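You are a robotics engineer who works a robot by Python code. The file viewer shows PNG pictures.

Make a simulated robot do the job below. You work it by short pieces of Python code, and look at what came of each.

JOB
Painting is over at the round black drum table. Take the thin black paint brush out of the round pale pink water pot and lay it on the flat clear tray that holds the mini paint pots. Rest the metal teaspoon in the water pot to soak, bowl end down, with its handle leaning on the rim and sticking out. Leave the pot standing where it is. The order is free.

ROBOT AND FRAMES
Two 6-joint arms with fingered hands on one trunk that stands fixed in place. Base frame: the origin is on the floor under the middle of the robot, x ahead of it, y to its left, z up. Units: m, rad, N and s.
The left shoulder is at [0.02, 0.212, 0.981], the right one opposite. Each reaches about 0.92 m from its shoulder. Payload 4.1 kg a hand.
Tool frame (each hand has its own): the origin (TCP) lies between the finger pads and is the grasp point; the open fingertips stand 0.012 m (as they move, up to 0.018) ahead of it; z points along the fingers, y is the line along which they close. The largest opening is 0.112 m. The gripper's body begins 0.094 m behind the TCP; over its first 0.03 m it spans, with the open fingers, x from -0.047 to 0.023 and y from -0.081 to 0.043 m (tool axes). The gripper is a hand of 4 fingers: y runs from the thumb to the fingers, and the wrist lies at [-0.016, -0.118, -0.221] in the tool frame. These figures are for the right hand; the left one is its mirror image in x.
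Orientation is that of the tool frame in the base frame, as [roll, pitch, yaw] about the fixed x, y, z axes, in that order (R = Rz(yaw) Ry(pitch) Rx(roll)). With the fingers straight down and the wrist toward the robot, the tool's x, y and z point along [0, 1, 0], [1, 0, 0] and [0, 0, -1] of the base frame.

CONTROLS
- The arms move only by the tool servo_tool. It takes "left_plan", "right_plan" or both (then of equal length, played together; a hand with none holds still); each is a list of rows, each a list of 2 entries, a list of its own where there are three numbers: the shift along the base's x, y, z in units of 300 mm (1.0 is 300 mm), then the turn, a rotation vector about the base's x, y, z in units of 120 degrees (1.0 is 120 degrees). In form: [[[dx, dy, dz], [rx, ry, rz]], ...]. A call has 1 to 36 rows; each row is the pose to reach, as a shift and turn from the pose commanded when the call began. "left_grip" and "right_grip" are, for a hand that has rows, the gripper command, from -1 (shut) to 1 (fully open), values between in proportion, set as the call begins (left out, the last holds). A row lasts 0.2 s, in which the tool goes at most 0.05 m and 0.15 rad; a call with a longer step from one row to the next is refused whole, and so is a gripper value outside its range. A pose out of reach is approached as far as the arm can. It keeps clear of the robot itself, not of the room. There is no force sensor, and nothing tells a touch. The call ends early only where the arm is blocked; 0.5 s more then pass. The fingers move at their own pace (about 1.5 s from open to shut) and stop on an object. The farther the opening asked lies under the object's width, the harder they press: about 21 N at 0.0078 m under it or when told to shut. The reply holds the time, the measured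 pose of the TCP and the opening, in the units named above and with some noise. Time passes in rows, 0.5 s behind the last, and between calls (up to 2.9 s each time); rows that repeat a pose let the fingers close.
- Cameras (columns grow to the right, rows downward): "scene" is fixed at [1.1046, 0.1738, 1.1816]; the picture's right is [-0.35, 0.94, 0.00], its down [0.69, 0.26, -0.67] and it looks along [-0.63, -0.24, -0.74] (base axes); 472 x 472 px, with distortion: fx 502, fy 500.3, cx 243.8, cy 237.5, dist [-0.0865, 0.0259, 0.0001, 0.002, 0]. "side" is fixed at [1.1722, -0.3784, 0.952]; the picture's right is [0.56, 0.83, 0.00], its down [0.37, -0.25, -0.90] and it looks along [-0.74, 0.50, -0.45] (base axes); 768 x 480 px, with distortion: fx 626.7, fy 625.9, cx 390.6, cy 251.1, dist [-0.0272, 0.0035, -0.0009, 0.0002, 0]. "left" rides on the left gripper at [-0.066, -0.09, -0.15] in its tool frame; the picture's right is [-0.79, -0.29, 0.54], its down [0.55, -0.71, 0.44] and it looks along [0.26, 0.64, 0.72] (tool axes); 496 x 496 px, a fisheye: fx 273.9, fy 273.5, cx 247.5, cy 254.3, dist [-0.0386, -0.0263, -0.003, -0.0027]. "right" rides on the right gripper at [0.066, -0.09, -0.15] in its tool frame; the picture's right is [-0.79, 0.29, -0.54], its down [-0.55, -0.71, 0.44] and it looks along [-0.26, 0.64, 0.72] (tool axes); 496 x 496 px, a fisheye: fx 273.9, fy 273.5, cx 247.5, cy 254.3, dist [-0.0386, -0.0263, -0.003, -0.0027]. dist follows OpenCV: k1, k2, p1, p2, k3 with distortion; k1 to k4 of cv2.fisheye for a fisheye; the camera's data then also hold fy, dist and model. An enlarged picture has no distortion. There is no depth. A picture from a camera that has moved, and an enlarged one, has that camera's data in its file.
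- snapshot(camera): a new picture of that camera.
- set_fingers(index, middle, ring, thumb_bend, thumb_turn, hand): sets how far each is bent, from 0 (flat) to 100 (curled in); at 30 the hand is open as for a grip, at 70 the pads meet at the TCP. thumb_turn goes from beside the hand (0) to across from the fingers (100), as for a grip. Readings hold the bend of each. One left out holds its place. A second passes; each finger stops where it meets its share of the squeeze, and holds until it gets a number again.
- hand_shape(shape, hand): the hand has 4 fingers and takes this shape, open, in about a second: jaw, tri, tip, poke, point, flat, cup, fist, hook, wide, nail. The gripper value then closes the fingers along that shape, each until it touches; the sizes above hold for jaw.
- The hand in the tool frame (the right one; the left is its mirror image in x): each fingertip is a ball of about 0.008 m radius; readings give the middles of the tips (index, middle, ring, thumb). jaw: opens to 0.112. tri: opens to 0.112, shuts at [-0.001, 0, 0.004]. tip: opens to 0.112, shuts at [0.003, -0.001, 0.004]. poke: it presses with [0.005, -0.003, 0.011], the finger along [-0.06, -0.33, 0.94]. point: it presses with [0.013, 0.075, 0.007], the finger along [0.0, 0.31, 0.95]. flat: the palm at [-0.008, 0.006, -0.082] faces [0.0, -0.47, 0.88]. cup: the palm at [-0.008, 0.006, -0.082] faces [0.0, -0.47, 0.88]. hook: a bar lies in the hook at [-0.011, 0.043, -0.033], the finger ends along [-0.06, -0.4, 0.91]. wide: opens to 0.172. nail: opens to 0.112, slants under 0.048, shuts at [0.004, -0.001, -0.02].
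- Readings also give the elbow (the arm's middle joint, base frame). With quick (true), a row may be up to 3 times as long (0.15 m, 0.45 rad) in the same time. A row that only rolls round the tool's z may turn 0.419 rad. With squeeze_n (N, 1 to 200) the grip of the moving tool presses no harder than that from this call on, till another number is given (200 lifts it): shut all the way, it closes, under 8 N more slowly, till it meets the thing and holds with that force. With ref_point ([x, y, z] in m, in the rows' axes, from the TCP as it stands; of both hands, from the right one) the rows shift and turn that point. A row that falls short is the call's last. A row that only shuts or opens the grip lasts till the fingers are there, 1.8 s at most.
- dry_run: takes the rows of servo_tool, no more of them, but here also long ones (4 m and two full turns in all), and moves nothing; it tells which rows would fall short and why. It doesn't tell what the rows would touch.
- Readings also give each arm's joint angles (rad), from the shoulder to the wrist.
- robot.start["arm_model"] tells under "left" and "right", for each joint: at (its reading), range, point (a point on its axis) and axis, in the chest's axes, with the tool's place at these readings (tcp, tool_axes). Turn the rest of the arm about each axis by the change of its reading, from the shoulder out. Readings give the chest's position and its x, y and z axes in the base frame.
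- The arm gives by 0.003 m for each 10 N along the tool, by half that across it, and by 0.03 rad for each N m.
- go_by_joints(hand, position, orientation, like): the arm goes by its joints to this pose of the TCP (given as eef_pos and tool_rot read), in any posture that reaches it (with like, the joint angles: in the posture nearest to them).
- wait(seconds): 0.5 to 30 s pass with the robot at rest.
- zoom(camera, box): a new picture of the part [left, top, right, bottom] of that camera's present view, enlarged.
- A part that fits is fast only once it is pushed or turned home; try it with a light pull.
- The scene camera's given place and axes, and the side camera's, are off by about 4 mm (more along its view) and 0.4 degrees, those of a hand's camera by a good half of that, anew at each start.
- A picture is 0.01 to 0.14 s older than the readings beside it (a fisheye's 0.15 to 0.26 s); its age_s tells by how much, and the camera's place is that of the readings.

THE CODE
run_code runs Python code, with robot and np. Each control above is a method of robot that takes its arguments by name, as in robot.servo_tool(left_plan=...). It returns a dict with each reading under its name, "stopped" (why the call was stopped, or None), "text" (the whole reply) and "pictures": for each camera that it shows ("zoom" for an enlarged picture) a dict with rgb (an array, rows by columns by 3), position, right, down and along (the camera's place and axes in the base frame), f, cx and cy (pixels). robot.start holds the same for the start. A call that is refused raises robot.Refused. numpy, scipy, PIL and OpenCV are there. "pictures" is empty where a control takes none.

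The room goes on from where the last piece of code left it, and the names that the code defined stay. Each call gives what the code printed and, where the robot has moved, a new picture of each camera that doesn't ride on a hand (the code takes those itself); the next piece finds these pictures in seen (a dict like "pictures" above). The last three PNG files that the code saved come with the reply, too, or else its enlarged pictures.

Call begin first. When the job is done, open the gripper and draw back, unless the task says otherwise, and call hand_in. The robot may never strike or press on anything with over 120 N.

Request:
begin()

```text
The code runs in /workdir/runs/start0.
t: 0.0
left_eef_pos: [0.606, 0.2135, 0.7091]
left_tool_rot: [3.141, 0.0, 1.573]
left_grip_width: 0.1117
left_shape: jaw
left_bend: [30.0, 30.0, 30.0, 30.0, 97.0]
left_fingertips: [[-0.0118, 0.063, 0.0035], [0.0108, 0.0633, 0.0037], [0.0344, 0.0641, 0.0002], [0.0005, -0.064, 0.0022]]
left_joint angles: [0.058, 0.916, 0.0, 1.571, 1.433, -0.243, -1.689]
left_elbow: [0.3367, 0.2965, 1.1597]
right_eef_pos: [0.6135, -0.1928, 0.7162]
right_tool_rot: [3.141, 0.001, 1.572]
right_grip_width: 0.1115
right_shape: jaw
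right_bend: [30.0, 30.0, 30.0, 30.0, 97.0]
right_fingertips: [[0.0118, 0.063, 0.0041], [-0.0112, 0.0643, 0.0046], [-0.0333, 0.064, 0.0], [-0.0002, -0.0643, 0.0017]]
right_joint angles: [0.023, 0.93, 0.0, 1.539, 1.538, -0.264, -1.772]
right_elbow: [0.3423, -0.2847, 1.1594]
chest position: [0.0008, 0.0005, 0.9798]
chest axes: [[1.0, 0.0, 0.0], [0.0, 1.0, 0.0], [0.0, 0.0, 1.0]]
at 0 s; pictures: scene, side
```

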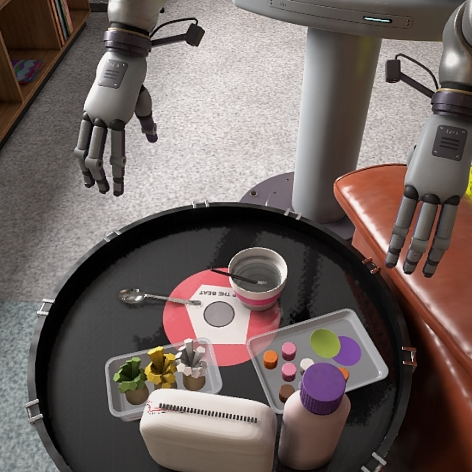

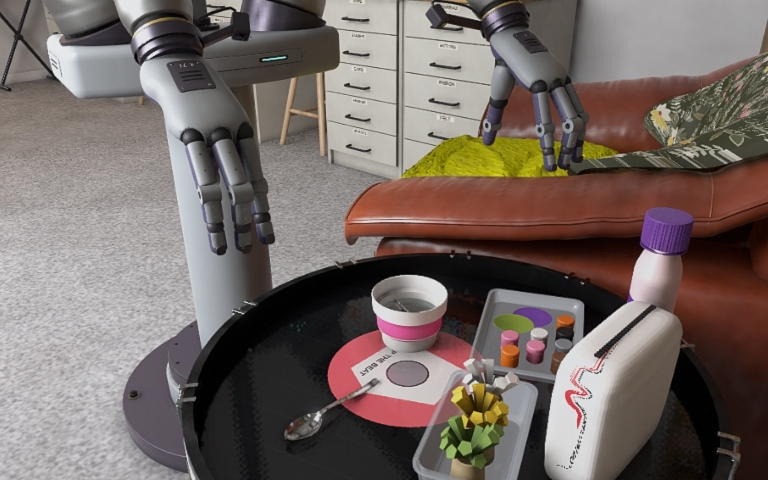

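```python
import numpy as np, cv2
from PIL import Image
print(robot.start.keys())
print(robot.start['arm_model'])
for k,p in robot.start['pictures'].items():
    print(k,{a:(b if a!='rgb' else b.shape) for a,b in p.items()})
z1=robot.zoom(camera='scene',box=[190,230,310,350])
z2=robot.zoom(camera='side',box=[340,250,480,370])
z3=robot.zoom(camera='scene',box=[230,280,410,440])
for z in (z1,z2,z3):
    print({a:(b if a!='rgb' else b.shape) for a,b in z['pictures']['zoom'].items()})
```

```text
dict_keys(['stopped', 'text', 't', 'left_eef_pos', 'left_tool_rot', 'left_grip_width', 'left_shape', 'left_bend', 'left_fingertips', 'left_joint angles', 'left_elbow', 'right_eef_pos', 'right_tool_rot', 'right_grip_width', 'right_shape', 'right_bend', 'right_fingertips', 'right_joint angles', 'right_elbow', 'chest position', 'chest axes', 'pictures', 'arm_model'])
{'left': {'at': [0.05672, 0.917, 0.0, 1.57027, 1.43257, -0.2433, -1.69035], 'range': [[-2.25147, 2.25147], [-1.46608, 2.05949], [0.0, 0.0], [0.03491, 2.56563], [-2.86234, 2.86234], [-2.00713, 2.00713], [-3.00197, 3.00197]], 'point': [[0.02, 0.1566, -0.1514], [0.02, 0.2119, 0.0], [0.1085, 0.2399, 0.0621], [0.3371, 0.2966, 0.1794], [0.4204, 0.2842, 0.1316], [0.4868, 0.2309, -0.0505], [0.529, 0.2309, -0.1063]], 'axis': [[0.0, 0.3429, 0.9394], [-0.0567, 0.9379, -0.3424], [0.0, 0.0, 0.0], [-0.0567, 0.9379, -0.3424], [-0.6076, 0.2397, 0.7573], [-0.7925, -0.1193, -0.5981], [-0.6024, 0.0005, 0.7982]], 'slides': [False, False, False, False, False, False, False], 'tcp': [0.6052, 0.2143, -0.2717], 'tool_axes': [[0.0003, 1.0, -0.0004], [1.0, -0.0003, 0.0008], [0.0008, -0.0004, -1.0]]}, 'right': {'at': [0.02251, 0.92991, 0.0, 1.53938, 1.53711, -0.26337, -1.77064], 'range': [[-2.25147, 2.25147], [-1.46608, 2.05949], [0.0, 0.0], [0.03491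, 2.56563], [-2.86234, 2.86234], [-2.00713, 2.00713], [-3.00197, 3.00197]], 'point': [[0.02, -0.1566, -0.1514], [0.02, -0.2119, 0.0], [0.1095, -0.2367, 0.062], [0.34, -0.285, 0.1792], [0.4244, -0.2705, 0.1338], [0.4943, -0.2094, -0.0444], [0.5364, -0.2094, -0.1003]], 'axis': [[0.0, 0.3429, -0.9394], [0.0226, 0.9391, 0.3428], [0.0, 0.0, 0.0], [0.0226, 0.9391, 0.3428], [0.6226, 0.2551, -0.7398], [0.7825, -0.1985, 0.5902], [0.6022, 0.0, -0.7984]], 'slides': [False, False, False, False, False, False, False], 'tcp': [0.6126, -0.1929, -0.2657], 'tool_axes': [[0.0, 1.0, -0.0001], [1.0, 0.0, 0.0004], [0.0004, -0.0001, -1.0]]}}
scene {'position': array([1.1046, 0.1738, 1.1816]), 'right': array([-0.3524,  0.9359,  0.    ]), 'down': array([ 0.691 ,  0.2602, -0.6744]), 'along': array([-0.6312, -0.2376, -0.7384]), 'f': 502.0, 'cx': 243.8, 'cy': 237.5, 'fy': 500.3, 'dist': array([-0.0865,  0.0259,  0.0001,  0.002 ,  0.    ]), 'model': 'radial', 'age_s': 0.085, 'rgb': (472, 472, 3)}
right {'position': array([ 0.5231, -0.1273,  0.8656]), 'right': array([ 0.2855, -0.7923,  0.5392]), 'down': array([-0.7096, -0.553 , -0.4368]), 'along': array([ 0.6442, -0.2579, -0.7201]), 'f': 273.9, 'cx': 247.5, 'cy': 254.3, 'fy': 273.5, 'dist': array([-0.0386, -0.0263, -0.003 , -0.0027]), 'model': 'fisheye', 'age_s': 0.239, 'rgb': (496, 496, 3)}
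left {'position': array([0.5159, 0.1482, 0.8576]), 'right': array([-0.2872, -0.7924, -0.5381]), 'down': array([-0.7096,  0.5534, -0.4362]), 'along': array([ 0.6435,  0.2566, -0.7212]), 'f': 273.9, 'cx': 247.5, 'cy': 254.3, 'fy': 273.5, 'dist': array([-0.0386, -0.0263, -0.003 , -0.0027]), 'model': 'fisheye', 'age_s': 0.187, 'rgb': (496, 496, 3)}
side {'position': array([ 1.1722, -0.3784,  0.952 ]), 'right': array([0.564 , 0.8258, 0.    ]), 'down': array([ 0.3681, -0.2514, -0.8952]), 'along': array([-0.7392,  0.5048, -0.4457]), 'f': 626.7, 'cx': 390.6, 'cy': 251.1, 'fy': 625.9, 'dist': array([-0.0272,  0.0035, -0.0009,  0.0002,  0.    ]), 'model': 'radial', 'age_s': 0.106, 'rgb': (480, 768, 3)}
{'position': array([1.1046, 0.1738, 1.1816]), 'right': array([-0.3524,  0.9359,  0.    ]), 'down': array([ 0.691 ,  0.2602, -0.6744]), 'along': array([-0.6312, -0.2376, -0.7384]), 'f': 1957.6, 'cx': 212.0, 'cy': 29.2, 'age_s': 0.085, 'rgb': (472, 472, 3)}
{'position': array([ 1.1722, -0.3784,  0.952 ]), 'right': array([0.564 , 0.8258, 0.    ]), 'down': array([ 0.3681, -0.2514, -0.8952]), 'along': array([-0.7392,  0.5048, -0.4457]), 'f': 2497.8, 'cx': 306.5, 'cy': 4.3, 'age_s': 0.106, 'rgb': (480, 768, 3)}
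{'position': array([1.1046, 0.1738, 1.1816]), 'right': array([-0.3524,  0.9359,  0.    ]), 'down': array([ 0.691 ,  0.2602, -0.6744]), 'along': array([-0.6312, -0.2376, -0.7384]), 'f': 1290.3, 'cx': 36.3, 'cy': -85.7, 'age_s': 0.085, 'rgb': (472, 472, 3)}
at 0 s; pictures: 002_zoom.png, 003_zoom.png, 004_zoom.png
```

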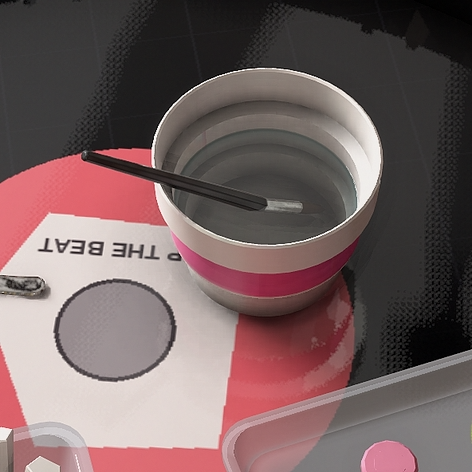

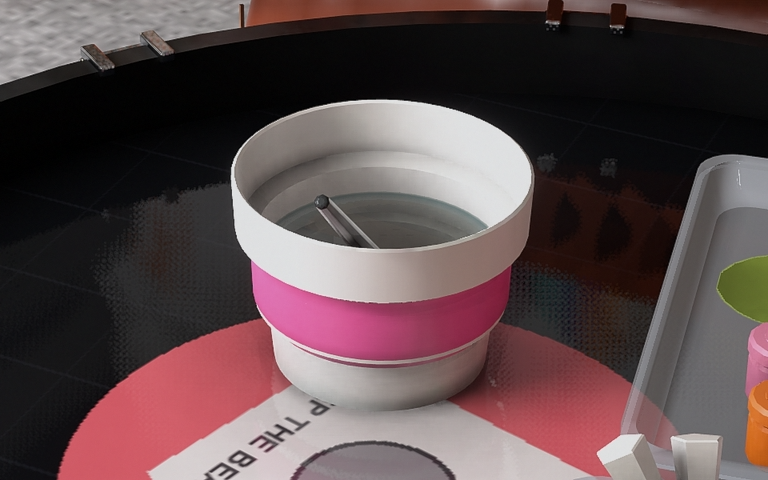

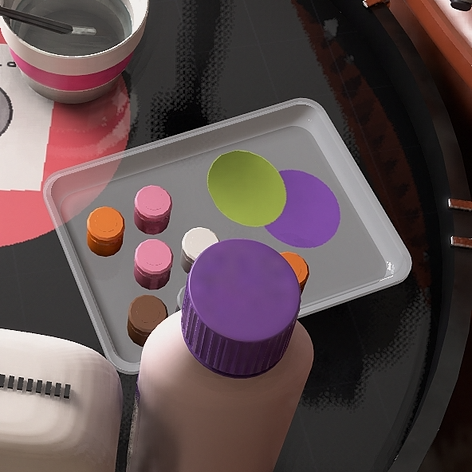

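```python
from scipy.spatial.transform import Rotation as Rot
def ray(p,u,v):
    fy=p.get('fy',p['f'])
    K=np.array([[p['f'],0,p['cx']],[0,fy,p['cy']],[0,0,1.]])
    pt=np.array([[[u,v]]],float)
    m=p.get('model')
    if m=='fisheye':
        xy=cv2.fisheye.undistortPoints(pt,K,np.array(p['dist'],float))[0,0]
    elif m=='radial':
        xy=cv2.undistortPoints(pt,K,np.array(p['dist'],float))[0,0]
    else:
        xy=np.array([(u-p['cx'])/p['f'],(v-p['cy'])/fy])
    d=xy[0]*np.array(p['right'])+xy[1]*np.array(p['down'])+np.array(p['along'])
    return np.array(p['position'],float),d/np.linalg.norm(d)
def proj(p,X):
    X=np.atleast_2d(np.array(X,float))
    R=np.array([p['right'],p['down'],p['along']])
    c=(X-np.array(p['position']))@R.T
    fy=p.get('fy',p['f'])
    K=np.array([[p['f'],0,p['cx']],[0,fy,p['cy']],[0,0,1.]])
    m=p.get('model')
    if m=='fisheye':
        uv=cv2.fisheye.projectPoints(c[None],np.zeros(3),np.zeros(3),K,np.array(p['dist'],float))[0][0]
    elif m=='radial':
        uv=cv2.projectPoints(c,np.zeros(3),np.zeros(3),K,np.array(p['dist'],float))[0][:,0]
    else:
        uv=np.c_[p['f']*c[:,0]/c[:,2]+p['cx'],fy*c[:,1]/c[:,2]+p['cy']]
    return uv
def tri(*obs):
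    A=np.zeros((3,3));b=np.zeros(3);rs=[]
    for p,u,v in obs:
        o,d=ray(p,u,v);M=np.eye(3)-np.outer(d,d);A+=M;b+=M@o;rs.append((o,d))
    X=np.linalg.solve(A,b)
    return X,[round(float(np.linalg.norm(np.cross(X-o,d))),4) for o,d in rs]
def onz(p,u,v,z):
    o,d=ray(p,u,v);return o+d*(z-o[2])/d[2]
def zoom(cam,box):
    return robot.zoom(camera=cam,box=[int(b) for b in box])['pictures']['zoom']
def snap(cam):
    return robot.snapshot(camera=cam)['pictures'][cam]
def save(p,name,s=1):
    im=Image.fromarray(p['rgb'] if isinstance(p,dict) else p)
    if s!=1: im=im.resize((int(im.width*s),int(im.height*s)),Image.LANCZOS)
    im.save(name)
np.set_printoptions(precision=4,suppress=True)
Z1,Z2,Z3=[z['pictures']['zoom'] for z in (z1,z2,z3)]
S0=robot.start['pictures']
print('brush end',tri((Z1,84,156),(Z2,321,201)))
Z4=zoom('scene',[110,250,210,350]); Z5=zoom('side',[270,360,400,450])
save(Z4,'a.png',1.5);save(Z5,'b.png')
save(np.hstack([S0['left']['rgb'],S0['right']['rgb']]),'c.png',1.5)
```

```text
brush end (array([ 0.681 , -0.0382,  0.5935]), [0.0001, 0.0001])
at 0 s; pictures: a.png, b.png, c.png
```

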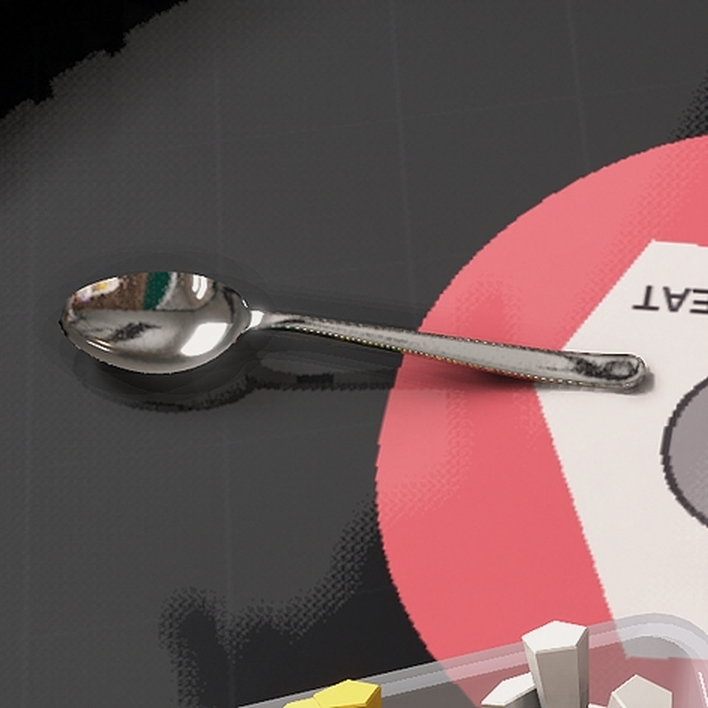

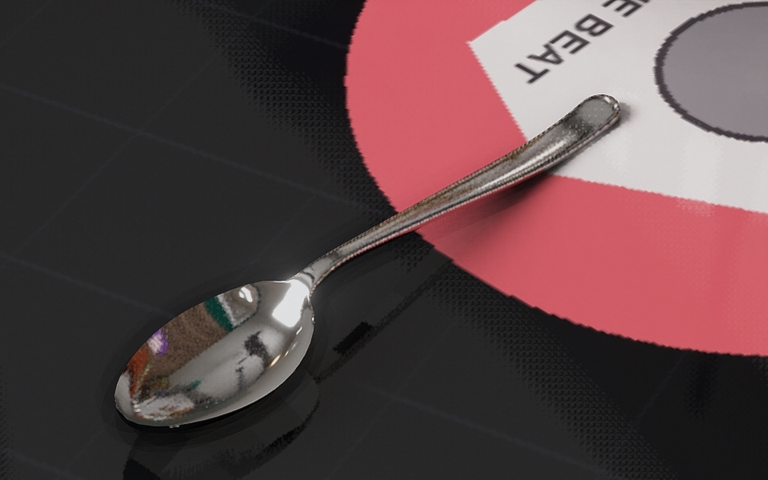

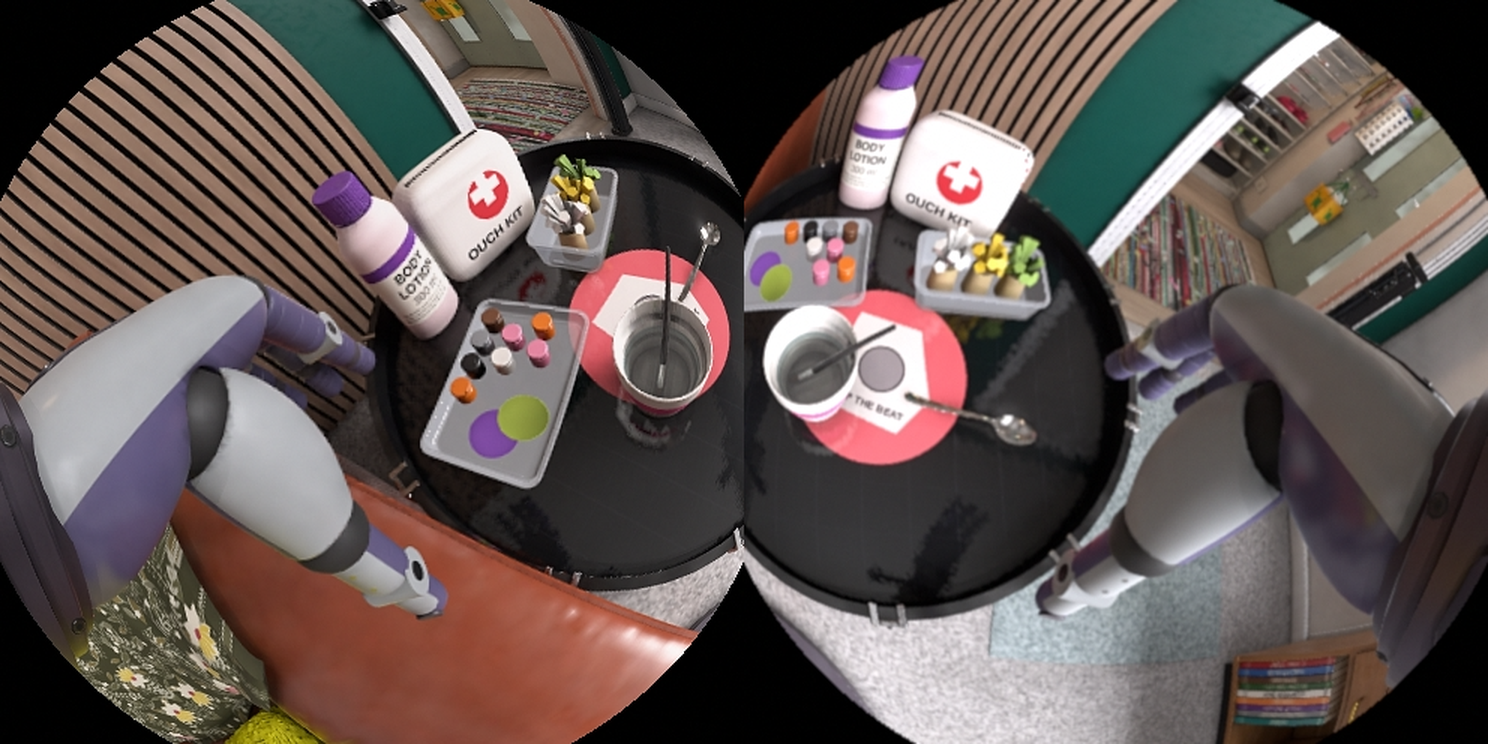

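```python
print('spoon handle end',tri((Z4,648/1.5,372/1.5),(Z5,612,98)))
print('spoon tip',tri((Z4,60/1.5,322/1.5),(Z5,128,418)))
print('spoon neck',tri((Z4,258/1.5,319/1.5),(Z5,308,278)))
print('hex corner',tri((Z4,653/1.5,240/1.5),(Z5,469,42)))
ZL=zoom('left',[370,140,496,290]); ZR=zoom('right',[0,180,140,320]); ZL2=zoom('left',[265,185,410,335])
save(ZL,'a.png',1.5);save(ZR,'b.png',1.5);save(ZL2,'c.png',1.5)
```

```text
spoon handle end (array([ 0.6808, -0.0606,  0.495 ]), [0.0001, 0.0001])
spoon tip (array([ 0.7205, -0.1951,  0.5033]), [0.0013, 0.0013])
spoon neck (array([ 0.706 , -0.1495,  0.5059]), [0.0, 0.0])
hex corner (array([ 0.6442, -0.0755,  0.494 ]), [0.0004, 0.0004])
at 0 s; pictures: a.png, b.png, c.png
```

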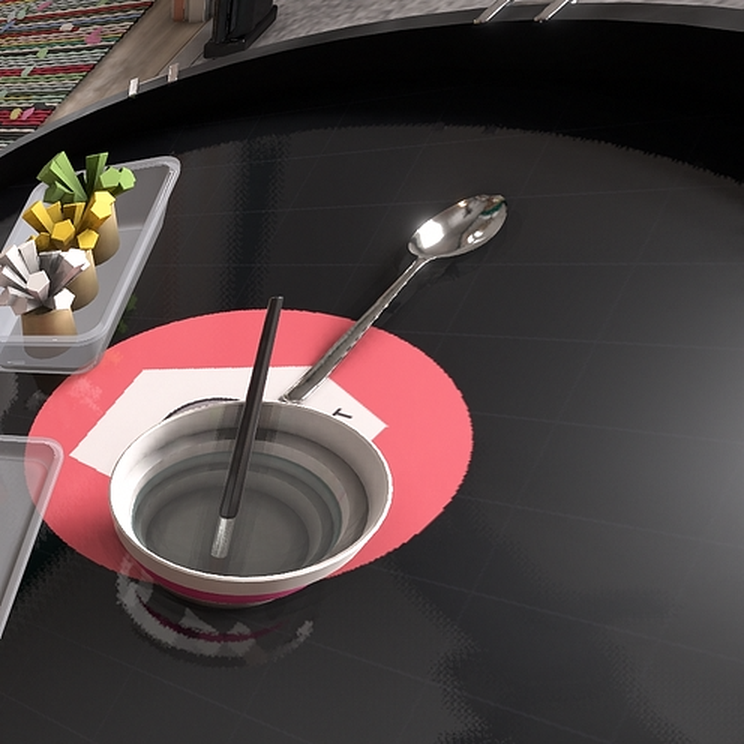

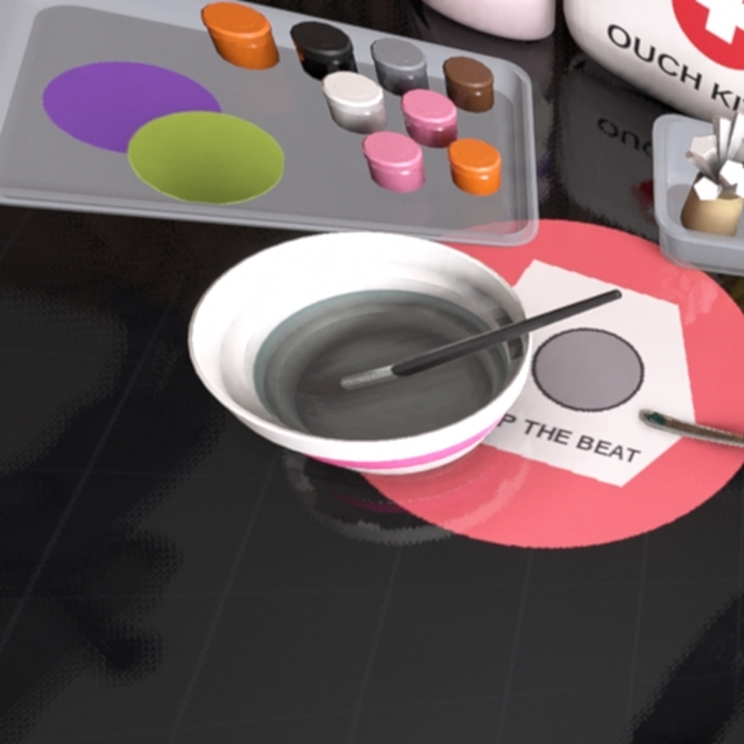

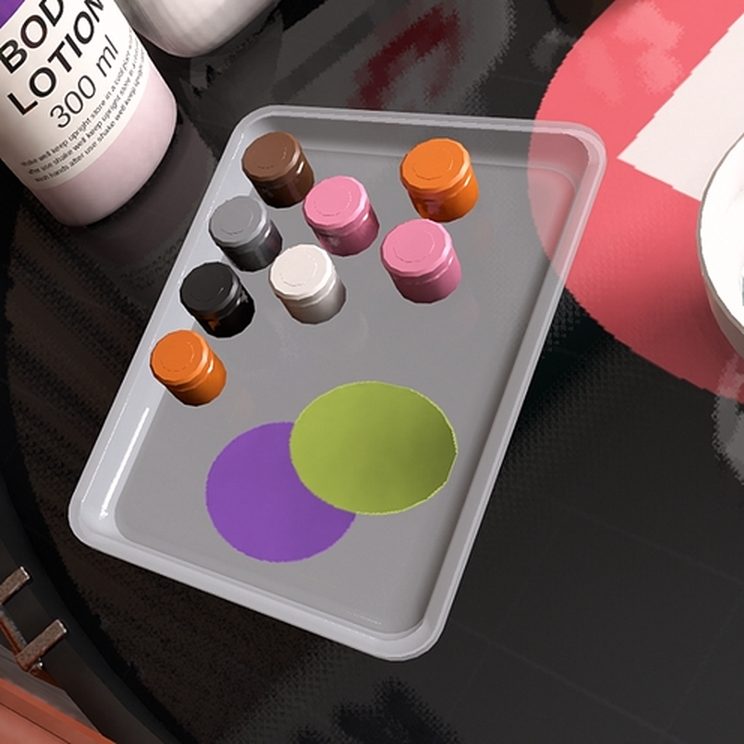

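```python
s=1.5
print('brush end',tri((Z1,84,156),(Z2,321,201),(ZL,277/s,298/s),(ZR,620/s,294/s)))
print('brush ferrule start',tri((Z1,266,204),(ZL,228/s,518/s),(ZR,394/s,371/s)))
print('brush ferrule end',tri((Z1,302,208),(ZL,219/s,556/s),(ZR,343/s,383/s)))
print('hex corner',tri((Z4,653/1.5,240/1.5),(Z5,469,42),(ZL,388/s,427/s),(ZR,622/s,486/s)))
print('spoon end',tri((Z4,648/1.5,372/1.5),(Z5,612,98),(ZR,641/s,415/s)))
print('spoon tip',tri((Z4,60/1.5,322/1.5),(Z5,128,418),(ZL,503/s,197/s)))
print('spoon neck',tri((Z4,258/1.5,319/1.5),(Z5,308,278),(ZL,420/s,260/s)))
from scipy.optimize import least_squares
rim=[(Z1,[(152,150),(383,160),(272,69),(265,245),(180,97),(350,95),(190,218),(345,222)]),
     (Z2,[(232,170),(534,178),(382,99),(382,250),(290,114),(480,117),(290,233),(480,232)]),
     (ZL,[(110/s,492/s),(393/s,485/s),(255/s,401/s),(235/s,583/s)]),
     (ZR,[(189/s,335/s),(532/s,350/s),(365/s,232/s),(365/s,447/s)])]
def res(q):
    r=[]
    for p,pts in rim:
        for u,v in pts:
            X=onz(p,u,v,q[2]); r.append(np.hypot(X[0]-q[0],X[1]-q[1])-q[3])
    return r
f=least_squares(res,[0.65,0.03,0.56,0.045]);print(f.x,np.round(f.fun,4))
# tray
print('orange1 top',tri((Z3,105,222),(ZL2,435/s,166/s),(ZR,475/s,152/s)))
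print('pink1 top',tri((Z3,153,200),(ZL2,416/s,247/s),(ZR,392/s,147/s)))
print('green c',tri((Z3,246,188),(ZL2,373/s,447/s),(ZR,206/s,157/s)))
print('purple c',tri((Z3,300,208),(ZL2,284/s,491/s),(ZR,131/s,106/s)))
print('tray corner near-right',tri((Z3,46,181),(ZL2,598/s,132/s),(ZR,532/s,239/s)))
print('tray corner near-left',tri((Z3,314,100),(ZL2,425/s,652/s)))
print('tray corner far-left',tri((Z3,409,272),(ZL2,72/s,535/s)))
print('tray corner far-right',tri((Z3,124,372),(ZL2,249/s,109/s),(ZR,527/s,67/s)))
```

```text
brush end (array([ 0.6827, -0.0406,  0.5952]), [0.003, 0.0011, 0.002, 0.0023])
brush ferrule start (array([0.632 , 0.0165, 0.5295]), [0.0033, 0.0022, 0.0016])
brush ferrule end (array([0.6212, 0.029 , 0.5193]), [0.0034, 0.0023, 0.0015])
hex corner (array([ 0.6459, -0.078 ,  0.4962]), [0.003, 0.0016, 0.002, 0.0024])
spoon end (array([ 0.6826, -0.0621,  0.4967]), [0.0022, 0.0003, 0.0025])
spoon tip (array([ 0.7198, -0.1971,  0.505 ]), [0.0038, 0.0013, 0.0049])
spoon neck (array([ 0.7089, -0.1503,  0.51  ]), [0.0027, 0.0013, 0.0024])
[0.6315 0.0174 0.5614 0.0467] [-0.0019  0.0023 -0.0005 -0.0013 -0.0013  0.002  -0.0033  0.0002 -0.0016
  0.0017 -0.0012  0.0002 -0.002   0.0009 -0.0006  0.0005 -0.0008  0.002
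  0.0033 -0.0012 -0.0011  0.0027 -0.001   0.0022]
orange1 top (array([0.7499, 0.0795, 0.5228]), [0.0023, 0.001, 0.0015])
pink1 top (array([0.7268, 0.1009, 0.5227]), [0.0023, 0.0011, 0.0013])
green c (array([0.6855, 0.1485, 0.4994]), [0.0019, 0.0017, 0.0005])
purple c (array([0.688 , 0.181 , 0.5001]), [0.0027, 0.0024, 0.0005])
tray corner near-right (array([0.7315, 0.0354, 0.5124]), [0.0038, 0.002, 0.0027])
tray corner near-left (array([0.6182, 0.1712, 0.5123]), [0.0036, 0.0036])
tray corner far-left (array([0.7112, 0.25  , 0.5093]), [0.0, 0.0])
tray corner far-right (array([0.8263, 0.1136, 0.5139]), [0.0048, 0.0017, 0.0033])
at 0 s; pictures: none, as the robot has not moved
```

```python
def show(r,h):
    print(h,'pos',np.array(r[h+'_eef_pos']),'rot',np.array(r[h+'_tool_rot']),'w',r[h+'_grip_width'],r[h+'_shape'],'bend',r[h+'_bend'],'stopped',r['stopped'])
    print('   tips',np.array(r[h+'_fingertips']).tolist(),'q',r[h+'_joint angles'])
HOLD=[[0,0,0],[0,0,0]]
def grip(h,g,n=3,**k):
    return robot.servo_tool(**{h+'_plan':[HOLD]*n,h+'_grip':g},**k)
ims=[]
for sh in ['tri','tip','nail']:
    r=robot.hand_shape(shape=sh,hand='right'); show(r,'right')
    for g in (-0.6,-1):
        r=grip('right',g,5); show(r,'right')
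        if g==-0.6:
            a=zoom('side',[110,60,330,280]); b=zoom('scene',[50,70,190,210])
            ims.append(np.vstack([cv2.resize(a['rgb'][:,144:624],(472,472)),b['rgb']]))
print(r['pictures'].keys())
save(np.hstack(ims),'a.png')
```

```text
right pos [ 0.6135 -0.1928  0.7163] rot [3.141 0.001 1.572] w 0.1116 tri bend [30.0, 30.0, 90.0, 30.0, 97.0] stopped None
   tips [[0.0118, 0.063, 0.0041], [-0.0112, 0.0643, 0.0046], [-0.0283, -0.0186, -0.0378], [-0.0002, -0.0643, 0.0017]] q [0.023, 0.93, 0.0, 1.539, 1.538, -0.264, -1.77]
right pos [ 0.6135 -0.1928  0.7162] rot [3.141 0.001 1.572] w 0.0223 tri bend [62.0, 62.0, 94.0, 62.0, 100.0] stopped None
   tips [[0.0079, 0.0201, 0.0033], [-0.0109, 0.0189, 0.0038], [-0.0268, -0.0214, -0.0449], [0.0002, -0.0194, 0.0028]] q [0.023, 0.93, 0.0, 1.539, 1.538, -0.264, -1.772]
right pos [ 0.6135 -0.1928  0.7162] rot [3.141 0.001 1.572] w 0.0 tri bend [70.0, 73.0, 100.0, 70.0, 100.0] stopped None
   tips [[0.0058, 0.0052, 0.0046], [-0.0113, 0.0002, 0.0023], [-0.0271, -0.0244, -0.0606], [0.0, -0.005, 0.0022]] q [0.023, 0.93, 0.0, 1.539, 1.538, -0.264, -1.772]
right pos [ 0.6135 -0.1928  0.7162] rot [3.141 0.001 1.572] w 0.1052 tip bend [32.0, 90.0, 94.0, 33.0, 99.0] stopped None
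   tips [[0.0117, 0.0586, 0.0052], [-0.0113, -0.0163, -0.0338], [-0.0272, -0.022, -0.0474], [-0.0013, -0.0619, 0.0027]] q [0.023, 0.93, 0.0, 1.539, 1.538, -0.264, -1.77]
right pos [ 0.6135 -0.1928  0.7162] rot [3.141 0.001 1.572] w 0.0234 tip bend [62.0, 91.0, 94.0, 62.0, 100.0] stopped None
   tips [[0.0078, 0.018, 0.0044], [-0.0116, -0.0147, -0.0348], [-0.0271, -0.0213, -0.0447], [-0.0002, -0.0206, 0.0034]] q [0.023, 0.93, 0.0, 1.539, 1.538, -0.264, -1.772]
right pos [ 0.6135 -0.1928  0.7162] rot [3.141 0.001 1.572] w 0.0 tip bend [72.0, 91.0, 100.0, 70.0, 100.0] stopped None
   tips [[0.0061, 0.0018, 0.0028], [-0.0109, -0.0135, -0.0368], [-0.0269, -0.0238, -0.0601], [0.0001, -0.0059, 0.003]] q [0.023, 0.93, 0.0, 1.539, 1.538, -0.264, -1.772]
right pos [ 0.6135 -0.1928  0.7162] rot [3.141 0.001 1.572] w 0.1053 nail bend [33.0, 91.0, 94.0, 34.0, 98.0] stopped None
   tips [[0.0111, 0.058, 0.0046], [-0.0114, -0.0163, -0.0361], [-0.0278, -0.0207, -0.0467], [-0.0011, -0.0613, 0.0026]] q [0.023, 0.93, 0.0, 1.539, 1.538, -0.264, -1.77]
right pos [ 0.6135 -0.1928  0.7162] rot [3.141 0.001 1.572] w 0.0225 nail bend [73.0, 91.0, 94.0, 50.0, 100.0] stopped None
   tips [[0.0083, 0.0182, -0.0193], [-0.0111, -0.0157, -0.0347], [-0.0277, -0.022, -0.0455], [0.0013, -0.0206, -0.0205]] q [0.023, 0.93, 0.0, 1.539, 1.538, -0.264, -1.772]
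right pos [ 0.6135 -0.1928  0.7162] rot [3.141 0.001 1.572] w 0.0 nail bend [80.0, 96.0, 98.0, 100.0, 100.0] stopped None
   tips [[0.0068, 0.0012, -0.0206], [-0.012, -0.0186, -0.0446], [-0.0269, -0.0231, -0.0544], [0.0006, -0.0065, -0.0206]] q [0.023, 0.93, 0.0, 1.539, 1.538, -0.264, -1.77]
dict_keys([])
at 18 s; pictures: scene, side, a.png
```

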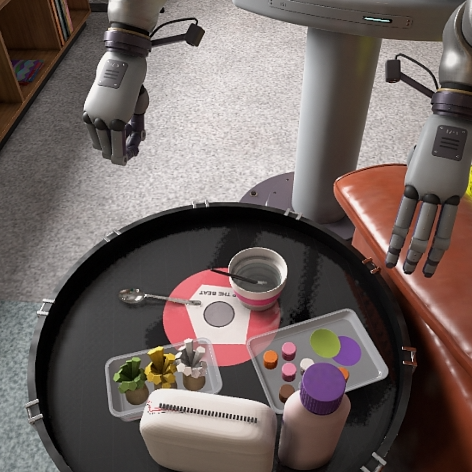

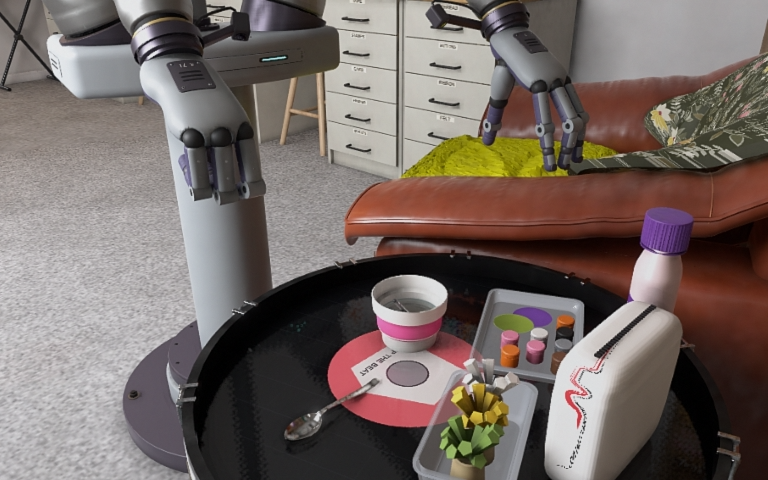

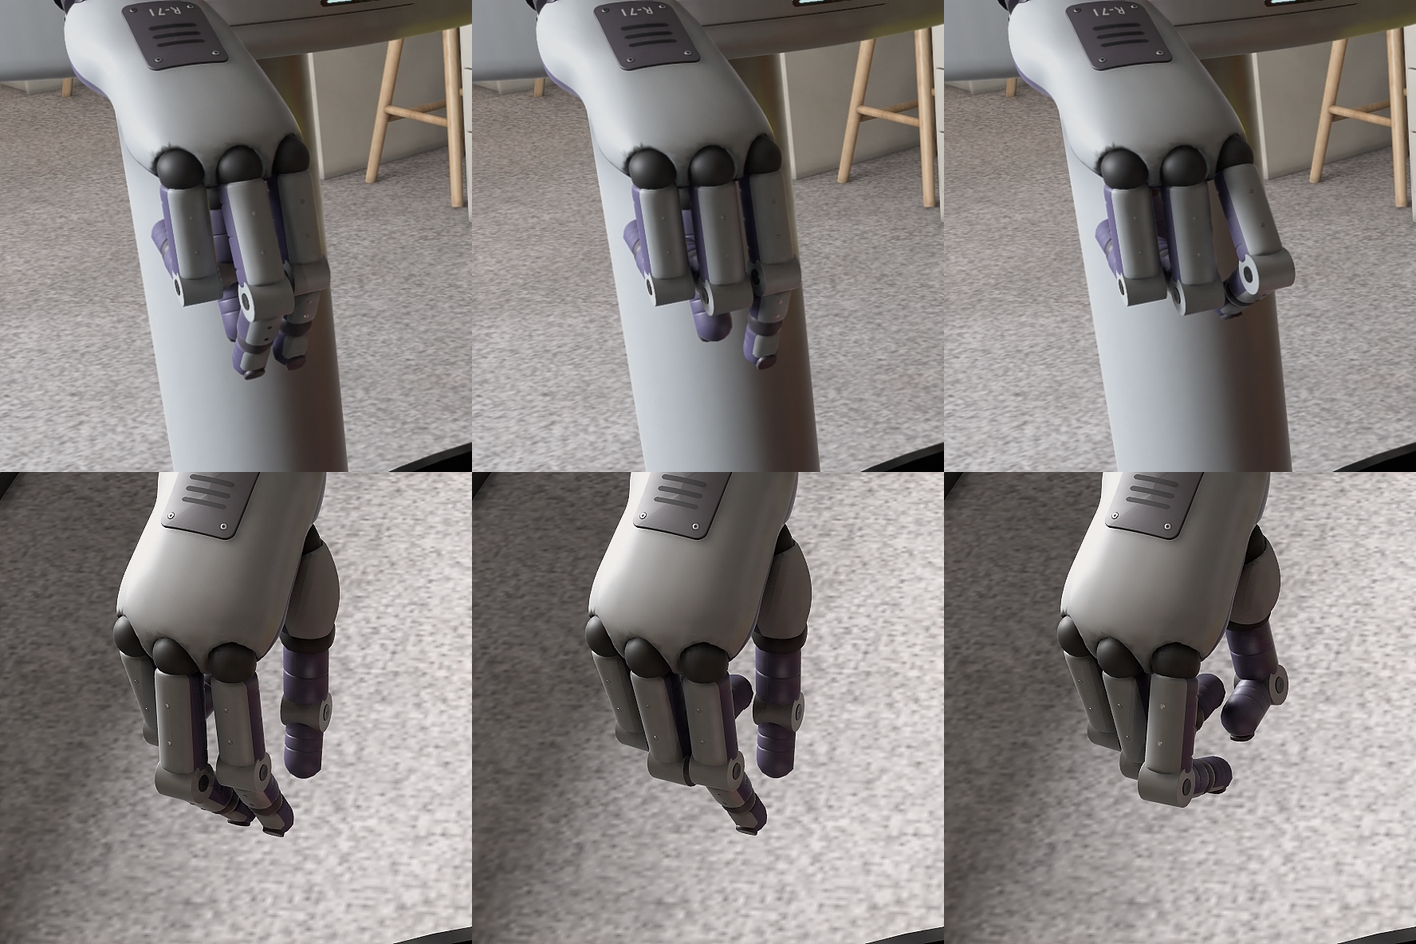

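```python
AM=robot.start['arm_model']; CH=np.array([0,0,0.981])
CH=np.array(robot.start['chest position'])
def fk(h,q,full=False):
    m=AM[h];R=np.eye(3);t=np.zeros(3);pts=[]
    for i in range(7):
        ax=np.array(m['axis'][i]);p=np.array(m['point'][i])
        pts.append(R@p+t+CH)
        if np.linalg.norm(ax)<.5: continue
        Ri=Rot.from_rotvec(ax/np.linalg.norm(ax)*(q[i]-m['at'][i])).as_matrix()
        t=R@(p-Ri@p)+t;R=R@Ri
    P=R@np.array(m['tcp'])+t+CH;RR=R@np.array(m['tool_axes']).T
    return (P,RR,pts) if full else (P,RR)
IDX=[0,1,3,4,5,6]
def ik(h,P,R,q0):
    rg=np.array(AM[h]['range'])[IDX]
    def f(x):
        q=np.zeros(7);q[IDX]=x;p,r=fk(h,q)
        return np.r_[p-P,0.3*Rot.from_matrix(r@R.T).as_rotvec()]
    x0=np.clip(np.array(q0)[IDX],rg[:,0]+1e-3,rg[:,1]-1e-3)
    s=least_squares(f,x0,bounds=(rg[:,0],rg[:,1]));q=np.zeros(7);q[IDX]=s.x
    return q,np.linalg.norm(s.fun)
def ikall(h,P,R,n=25):
    rg=np.array(AM[h]['range']);out=[];rs=np.random.RandomState(0)
    for i in range(n):
        q0=np.array(AM[h]['at']);q0[4:]=rs.uniform(rg[4:,0],rg[4:,1])
        q,e=ik(h,P,R,q0)
        if e<1e-3 and not any(np.abs(q-o).max()<.05 for o in out): out.append(q)
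    return out
def unit(v): v=np.array(v,float);return v/np.linalg.norm(v)
BE=np.array([0.6827,-0.0406,0.5952]);BF=np.array([0.6212,0.029,0.5193]);a=unit(BE-BF)
hz=unit([a[0],a[1],0]);print(a,hz,np.degrees(np.arcsin(a[2])))
G=BE-0.016*a
# same-direction grasp
yv=np.array([-hz[1],hz[0],0]);xv=-a;R=np.c_[xv,yv,np.cross(xv,yv)]
print('plain',R.T,ikall('left',G,R))
for phi in (20,45,60,75,90):
    R0=np.c_[a,-yv,np.cross(a,-yv)]
    for sg in (1,-1):
        R=Rot.from_rotvec(a*np.radians(phi)*sg).as_matrix()@R0
        if R[:,2]@yv>0: print(phi,sg,R.T.tolist(),ikall('left',G,R))
u=unit([-0.641,0.768,0]);v=np.array([u[1],-u[0],0]);T0=np.array([0.7315,0.0354,0])
R=np.c_[u,v,np.cross(u,v)];P=T0+0.14*u+0.035*v+[0,0,0.508]
print('place',P,ikall('left',P,R))
```

```text
[ 0.5127 -0.5803  0.6328] [ 0.6622 -0.7494  0.    ] 39.25558855814451
plain [[-0.5127  0.5803 -0.6328]
 [ 0.7494  0.6622  0.    ]
 [ 0.419  -0.4742 -0.7743]] [array([-0.3246,  1.5521,  0.    ,  1.1684,  0.8928, -0.6464,  0.1049]), array([-0.1246,  1.5299,  0.    ,  1.4763, -2.6861,  0.8364, -2.71  ])]
20 1 [[0.5127275733647291, -0.5802575464420348, 0.6327808588354946], [-0.5608678015150752, -0.7844034625138456, -0.2648367746743946], [0.6500290337632332, -0.21911729231934104, -0.7276330582590911]] [array([-0.0001,  1.513 ,  0.    ,  1.12  , -2.254 , -0.4738, -0.2113]), array([-0.1587,  1.5625,  0.    ,  0.7422,  0.5497,  0.6611, -2.8091])]
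45 1 [[0.512727573364729, -0.5802575464420349, 0.6327808588354945], [-0.23360471568123464, -0.8035139354521379, -0.5475346494476007], [0.8261593504421565, 0.13291551952758268, -0.5475346494476007]] []
60 1 [[0.512727573364729, -0.5802575464420349, 0.6327808588354946], [-0.011819053835461914, -0.7417337941929533, -0.6705902538201404], [0.8584700026663431, 0.3363512425266118, -0.3871654635589978]] [array([-0.1915,  1.547 ,  0.    ,  1.376 , -2.7356,  0.5466,  0.4918])]
75 1 [[0.5127275733647292, -0.5802575464420348, 0.6327808588354946], [0.21077205699728796, -0.6294057206325699, -0.7479462405976298], [0.8322773428975755, 0.5168651841941623, -0.2004115911500292]] [array([-0.2959,  1.6694,  0.    ,  1.302 , -2.4709,  0.8371,  0.3708])]
90 1 [[0.512727573364729, -0.5802575464420349, 0.6327808588354946], [0.41899940046296547, -0.4741846873532102, -0.7743309271179951], [0.7493663576136788, 0.6621556177189832, -1.9964295792617257e-16]] [array([-0.4954,  1.922 ,  0.    ,  0.5223,  1.303 , -0.8848,  2.8547]), array([-0.3845,  1.8613,  0.    ,  1.0336, -2.2396,  1.0468,  0.2304])]
place [0.6687 0.1653 0.508 ] [array([ 0.0118,  1.5624,  0.    ,  1.2753, -1.966 ,  0.7523,  2.4413]), array([-0.0141,  1.6162,  0.    ,  0.7583,  1.7294, -0.7085, -1.4   ])]
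at 18 s; pictures: none, as the robot has not moved
```

```python
last={'r':r}
def pose(h,r=None):
    r=r or last['r']
    return np.array(r[h+'_eef_pos'],float),Rot.from_euler('xyz',r[h+'_tool_rot']).as_matrix()
def upd(r): last['r']=r; return r
def rows_for(h,wps,v=0.03,w=0.12,hold=1):
    P0,R0=pose(h);rows=[];Pa,Ra=P0,R0
    for P,R in wps:
        P=np.array(P,float);R=Ra if R is None else R
        rv=Rot.from_matrix(R@Ra.T).as_rotvec()
        n=max(1,int(np.ceil(max(np.linalg.norm(P-Pa)/v,np.linalg.norm(rv)/w))))
        for i in range(1,n+1):
            Pi=Pa+(P-Pa)*i/n;Ri=Rot.from_rotvec(rv*i/n).as_matrix()@Ra
            rows.append([((Pi-P0)/0.3).tolist(),(Rot.from_matrix(Ri@R0.T).as_rotvec()/np.radians(120)).tolist()])
        Pa,Ra=P,R
    rows+= [rows[-1]]*hold
    return rows
def move(h,wps,v=0.03,w=0.12,hold=1,dry=False,**k):
    rows=rows_for(h,wps,v,w,hold)
    if dry:
        d=robot.dry_run(**{h+'_plan':rows});print(d['text']);return d
    r=upd(robot.servo_tool(**{h+'_plan':rows},**k));show(r,h)
    P,R=pose(h);Pt,Rt=wps[-1]
    print('   err',P-np.array(Pt),None if Rt is None else Rot.from_matrix(R@Rt.T).as_rotvec())
    return r
def grip(h,g,n=3,**k):
    r=upd(robot.servo_tool(**{h+'_plan':[HOLD]*n,h+'_grip':g},**k));show(r,h);return r
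grip('right',-0.6)
move('right',[([0.55,-0.33,0.78],None)])
upd(robot.hand_shape(shape='tri',hand='left'))
grip('left',-0.5)
move('left',[([0.56,0.15,0.80],None)])
def Rphi(phi):
    hz=unit([a[0],a[1],0]);yv=np.array([-hz[1],hz[0],0])
    return Rot.from_rotvec(a*np.radians(phi)).as_matrix()@np.c_[a,-yv,np.cross(a,-yv)]
RG=Rphi(70);print(RG.T)
qs=np.array(last['r']['left_joint angles'])
qg,e=ik('left',G,RG,[-0.2,1.6,0,1.3,-2.5,0.8,0.4]);print(qg,e)
for off in ([ -0.06,-0.03,0.02],[-0.07,-0.03,0.10],[-0.07,0.03,0.18]):
    q,e=ik('left',G+off,RG,qg);print(G+off,q,e)
for t in np.linspace(0,1,9):
    P,R,pts=fk('left',qs+(q-qs)*t,True);print(round(t,2),P,'cam',P+R@[-0.066,-0.09,-0.15],'wrist',pts[5])
```

```text
right pos [ 0.6135 -0.1928  0.7162] rot [3.141 0.001 1.572] w 0.0224 nail bend [73.0, 91.0, 94.0, 50.0, 100.0] stopped None
   tips [[0.0077, 0.0178, -0.0192], [-0.0105, -0.015, -0.0348], [-0.0267, -0.0214, -0.0445], [0.0004, -0.0201, -0.0199]] q [0.023, 0.93, 0.0, 1.539, 1.538, -0.264, -1.772]
right pos [ 0.5503 -0.3318  0.7792] rot [3.14  0.003 1.572] w 0.0224 nail bend [73.0, 91.0, 94.0, 50.0, 100.0] stopped None
   tips [[0.0077, 0.0178, -0.0192], [-0.0105, -0.015, -0.0348], [-0.0267, -0.0214, -0.0445], [0.0004, -0.0201, -0.0199]] q [0.368, 0.623, 0.0, 1.768, 2.168, -0.047, -2.67]
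   err [ 0.0003 -0.0018 -0.0008] None
left pos [0.606  0.2135 0.7091] rot [3.141 0.    1.573] w 0.028 tri bend [60.0, 60.0, 94.0, 60.0, 100.0] stopped None
   tips [[-0.0082, 0.0227, 0.0054], [0.011, 0.0221, 0.0044], [0.0275, -0.0207, -0.0443], [-0.0001, -0.0232, 0.0033]] q [0.058, 0.916, 0.0, 1.571, 1.433, -0.243, -1.691]
left pos [0.5583 0.1496 0.8007] rot [3.139 0.    1.573] w 0.028 tri bend [60.0, 60.0, 94.0, 60.0, 100.0] stopped None
   tips [[-0.0082, 0.0227, 0.0054], [0.011, 0.0221, 0.0044], [0.0275, -0.0207, -0.0443], [-0.0001, -0.0232, 0.0033]] q [-0.126, 0.709, 0.0, 1.765, 1.63, -0.354, -1.747]
   err [-0.0017 -0.0004  0.0007] None
[[ 0.5127 -0.5803  0.6328]
 [ 0.1374 -0.6721 -0.7276]
 [ 0.8475  0.46   -0.2648]]
[-0.2622  1.6221  0.      1.3455 -2.5529  0.7499  0.4068] 1.0272173819101708e-08
[ 0.6145 -0.0613  0.6051] [-0.3761  1.5567  0.      1.5752 -2.5184  0.8908  0.5226] 1.807946589125909e-10
[ 0.6045 -0.0613  0.6851] [-0.4472  1.3576  0.      1.7644 -2.4416  0.8837  0.5138] 3.0234082475365135e-15
[ 0.6045 -0.0013  0.7651] [-0.384   1.1019  0.      1.9826 -2.4865  0.8529  0.4854] 1.1435232157979595e-13
0.0 [0.5588 0.1499 0.799 ] cam [0.4684 0.0841 0.9489] wrist [0.4402 0.1666 1.0201]
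0.12 [0.5685 0.1239 0.7832] cam [0.4496 0.0888 0.9231] wrist [0.4421 0.1758 0.9943]
0.25 [0.5529 0.096  0.7618] cam [0.4324 0.0968 0.9047] wrist [0.4558 0.1787 0.9785]
0.38 [0.5244 0.0869 0.7368] cam [0.422  0.1062 0.892 ] wrist [0.4757 0.1673 0.97  ]
0.5 [0.5051 0.1004 0.7167] cam [0.4205 0.1114 0.883 ] wrist [0.493  0.1387 0.9649]
0.62 [0.5119 0.1204 0.7094] cam [0.4253 0.107  0.8745] wrist [0.4987 0.0956 0.9593]
0.75 [0.5451 0.1209 0.7177] cam [0.4316 0.0911 0.8632] wrist [0.4867 0.0456 0.9504]
0.88 [0.5857 0.0813 0.7383] cam [0.4349 0.0646 0.8476] wrist [ 0.4554 -0.0006  0.9372]
1.0 [ 0.6045 -0.0013  0.7651] cam [0.4312 0.0285 0.8285] wrist [ 0.4092 -0.0334  0.9202]
at 26 s; pictures: scene, side
```

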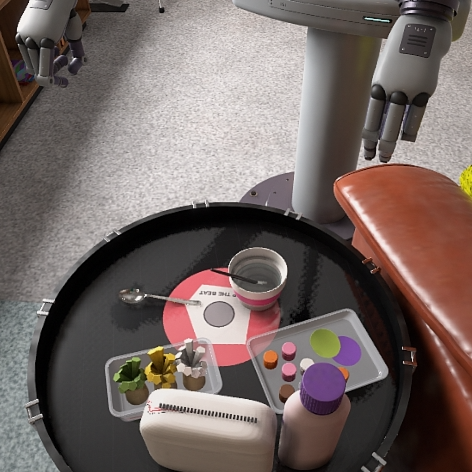

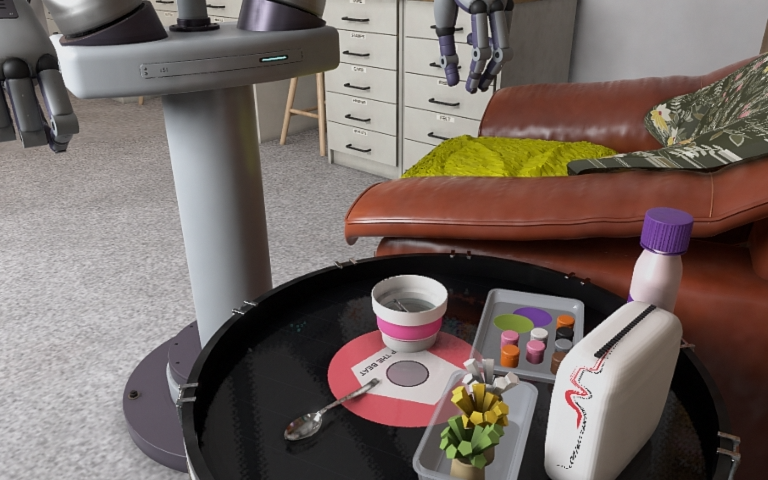

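```python
def eul(R): return Rot.from_matrix(R).as_euler('xyz').tolist()
Pp=G+[-0.07,0.03,0.18]
r=upd(robot.go_by_joints(hand='left',position=Pp.tolist(),orientation=eul(RG),like=q.tolist()));show(r,'left')
L1=snap('left');save(L1,'a.png',1.5)
```

```text
left pos [ 0.6046 -0.0015  0.7646] rot [-1.918 -0.686 -0.848] w 0.028 tri bend [60.0, 60.0, 94.0, 60.0, 100.0] stopped None
   tips [[-0.0082, 0.0227, 0.0054], [0.011, 0.0221, 0.0044], [0.0275, -0.0207, -0.0443], [-0.0001, -0.0232, 0.0033]] q [-0.382, 1.105, 0.0, 1.979, -2.489, 0.855, 0.485]
at 31 s; pictures: scene, side, a.png
```

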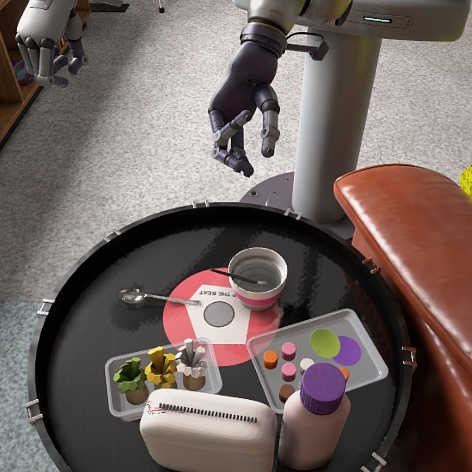

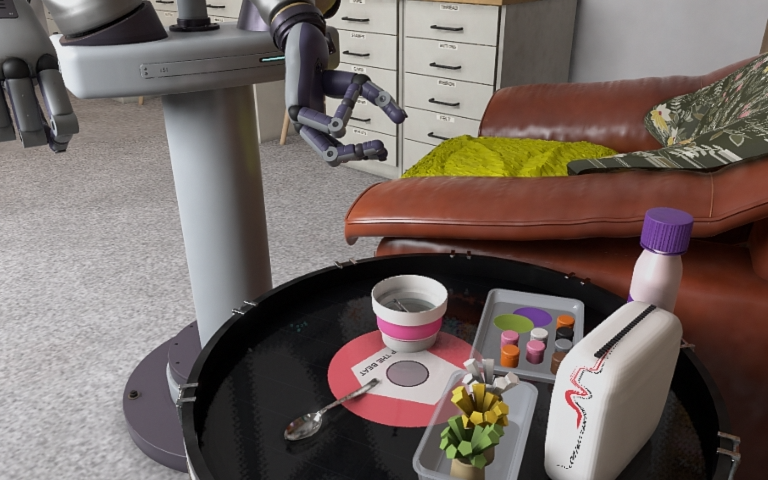

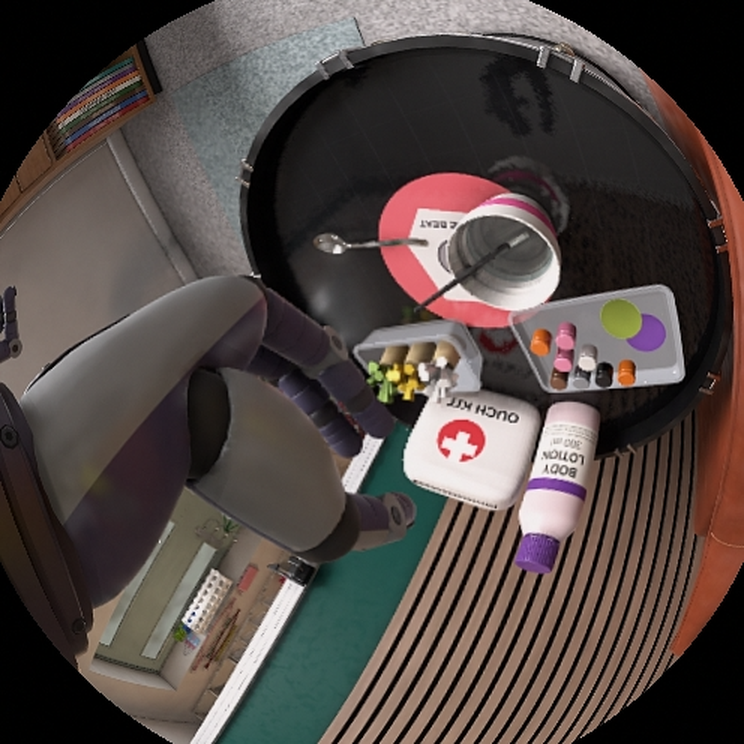

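```python
ZL3=zoom('left',[255,105,385,235])
move('left',[(G-0.055*RG[:,2]+[0,0,0.08],RG),(G-0.055*RG[:,2]+[0,0,0.005],RG)],v=0.025,hold=3)
def tipsW(h,r=None):
    r=r or last['r'];P,R=pose(h,r);return P+np.array(r[h+'_fingertips'])@R.T
def mark(p,X,s=1.5,rad=None,col=(0,255,0),im=None):
    im=cv2.resize(p['rgb'],None,fx=s,fy=s,interpolation=cv2.INTER_CUBIC) if im is None else im
    X=np.atleast_2d(X)
    for x,uv in zip(X,proj(p,X)):
        c=(int(round((uv[0]+.5)*s-.5)),int(round((uv[1]+.5)*s-.5)))
        if abs(c[0])>1e4 or abs(c[1])>1e4: continue
        cv2.circle(im,c,2,col,-1)
        if rad: cv2.circle(im,c,int(rad*p['f']*s/((x-p['position'])@p['along'])),col,1)
    return im
def zat(cam,X,half,p=None):
    p=p or snap(cam);u,v=proj(p,X)[0];H,W=p['rgb'].shape[:2]
    hw=half*W/H
    u=np.clip(u,hw,W-hw);v=np.clip(v,half,H-half)
    return zoom(cam,[u-hw,v-half,u+hw,v+half])
P,R=pose('left');mid=(P+BE)/2
A=zat('scene',mid,55,S0['scene']);B=zat('side',mid,55,S0['side']);C=zat('left',mid+[0,0.015,-0.02],95)
for p,n in ((A,'a'),(B,'b'),(C,'c')):
    im=mark(p,tipsW('left'),rad=0.008);mark(p,[BE,BF,G],col=(255,255,0),im=im);save(im,n+'.png')
```

```text
left pos [ 0.6272 -0.0563  0.6045] rot [-1.918 -0.686 -0.848] w 0.028 tri bend [60.0, 60.0, 94.0, 60.0, 100.0] stopped None
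   tips [[-0.0082, 0.0227, 0.0054], [0.011, 0.0221, 0.0044], [0.0275, -0.0207, -0.0443], [-0.0001, -0.0232, 0.0033]] q [-0.353, 1.566, 0.0, 1.529, -2.522, 0.86, 0.494]
   err [-0.0007  0.0003 -0.0001] [ 0.0003 -0.0017  0.0003]
at 34 s; pictures: scene, side, a.png, b.png, c.png
```

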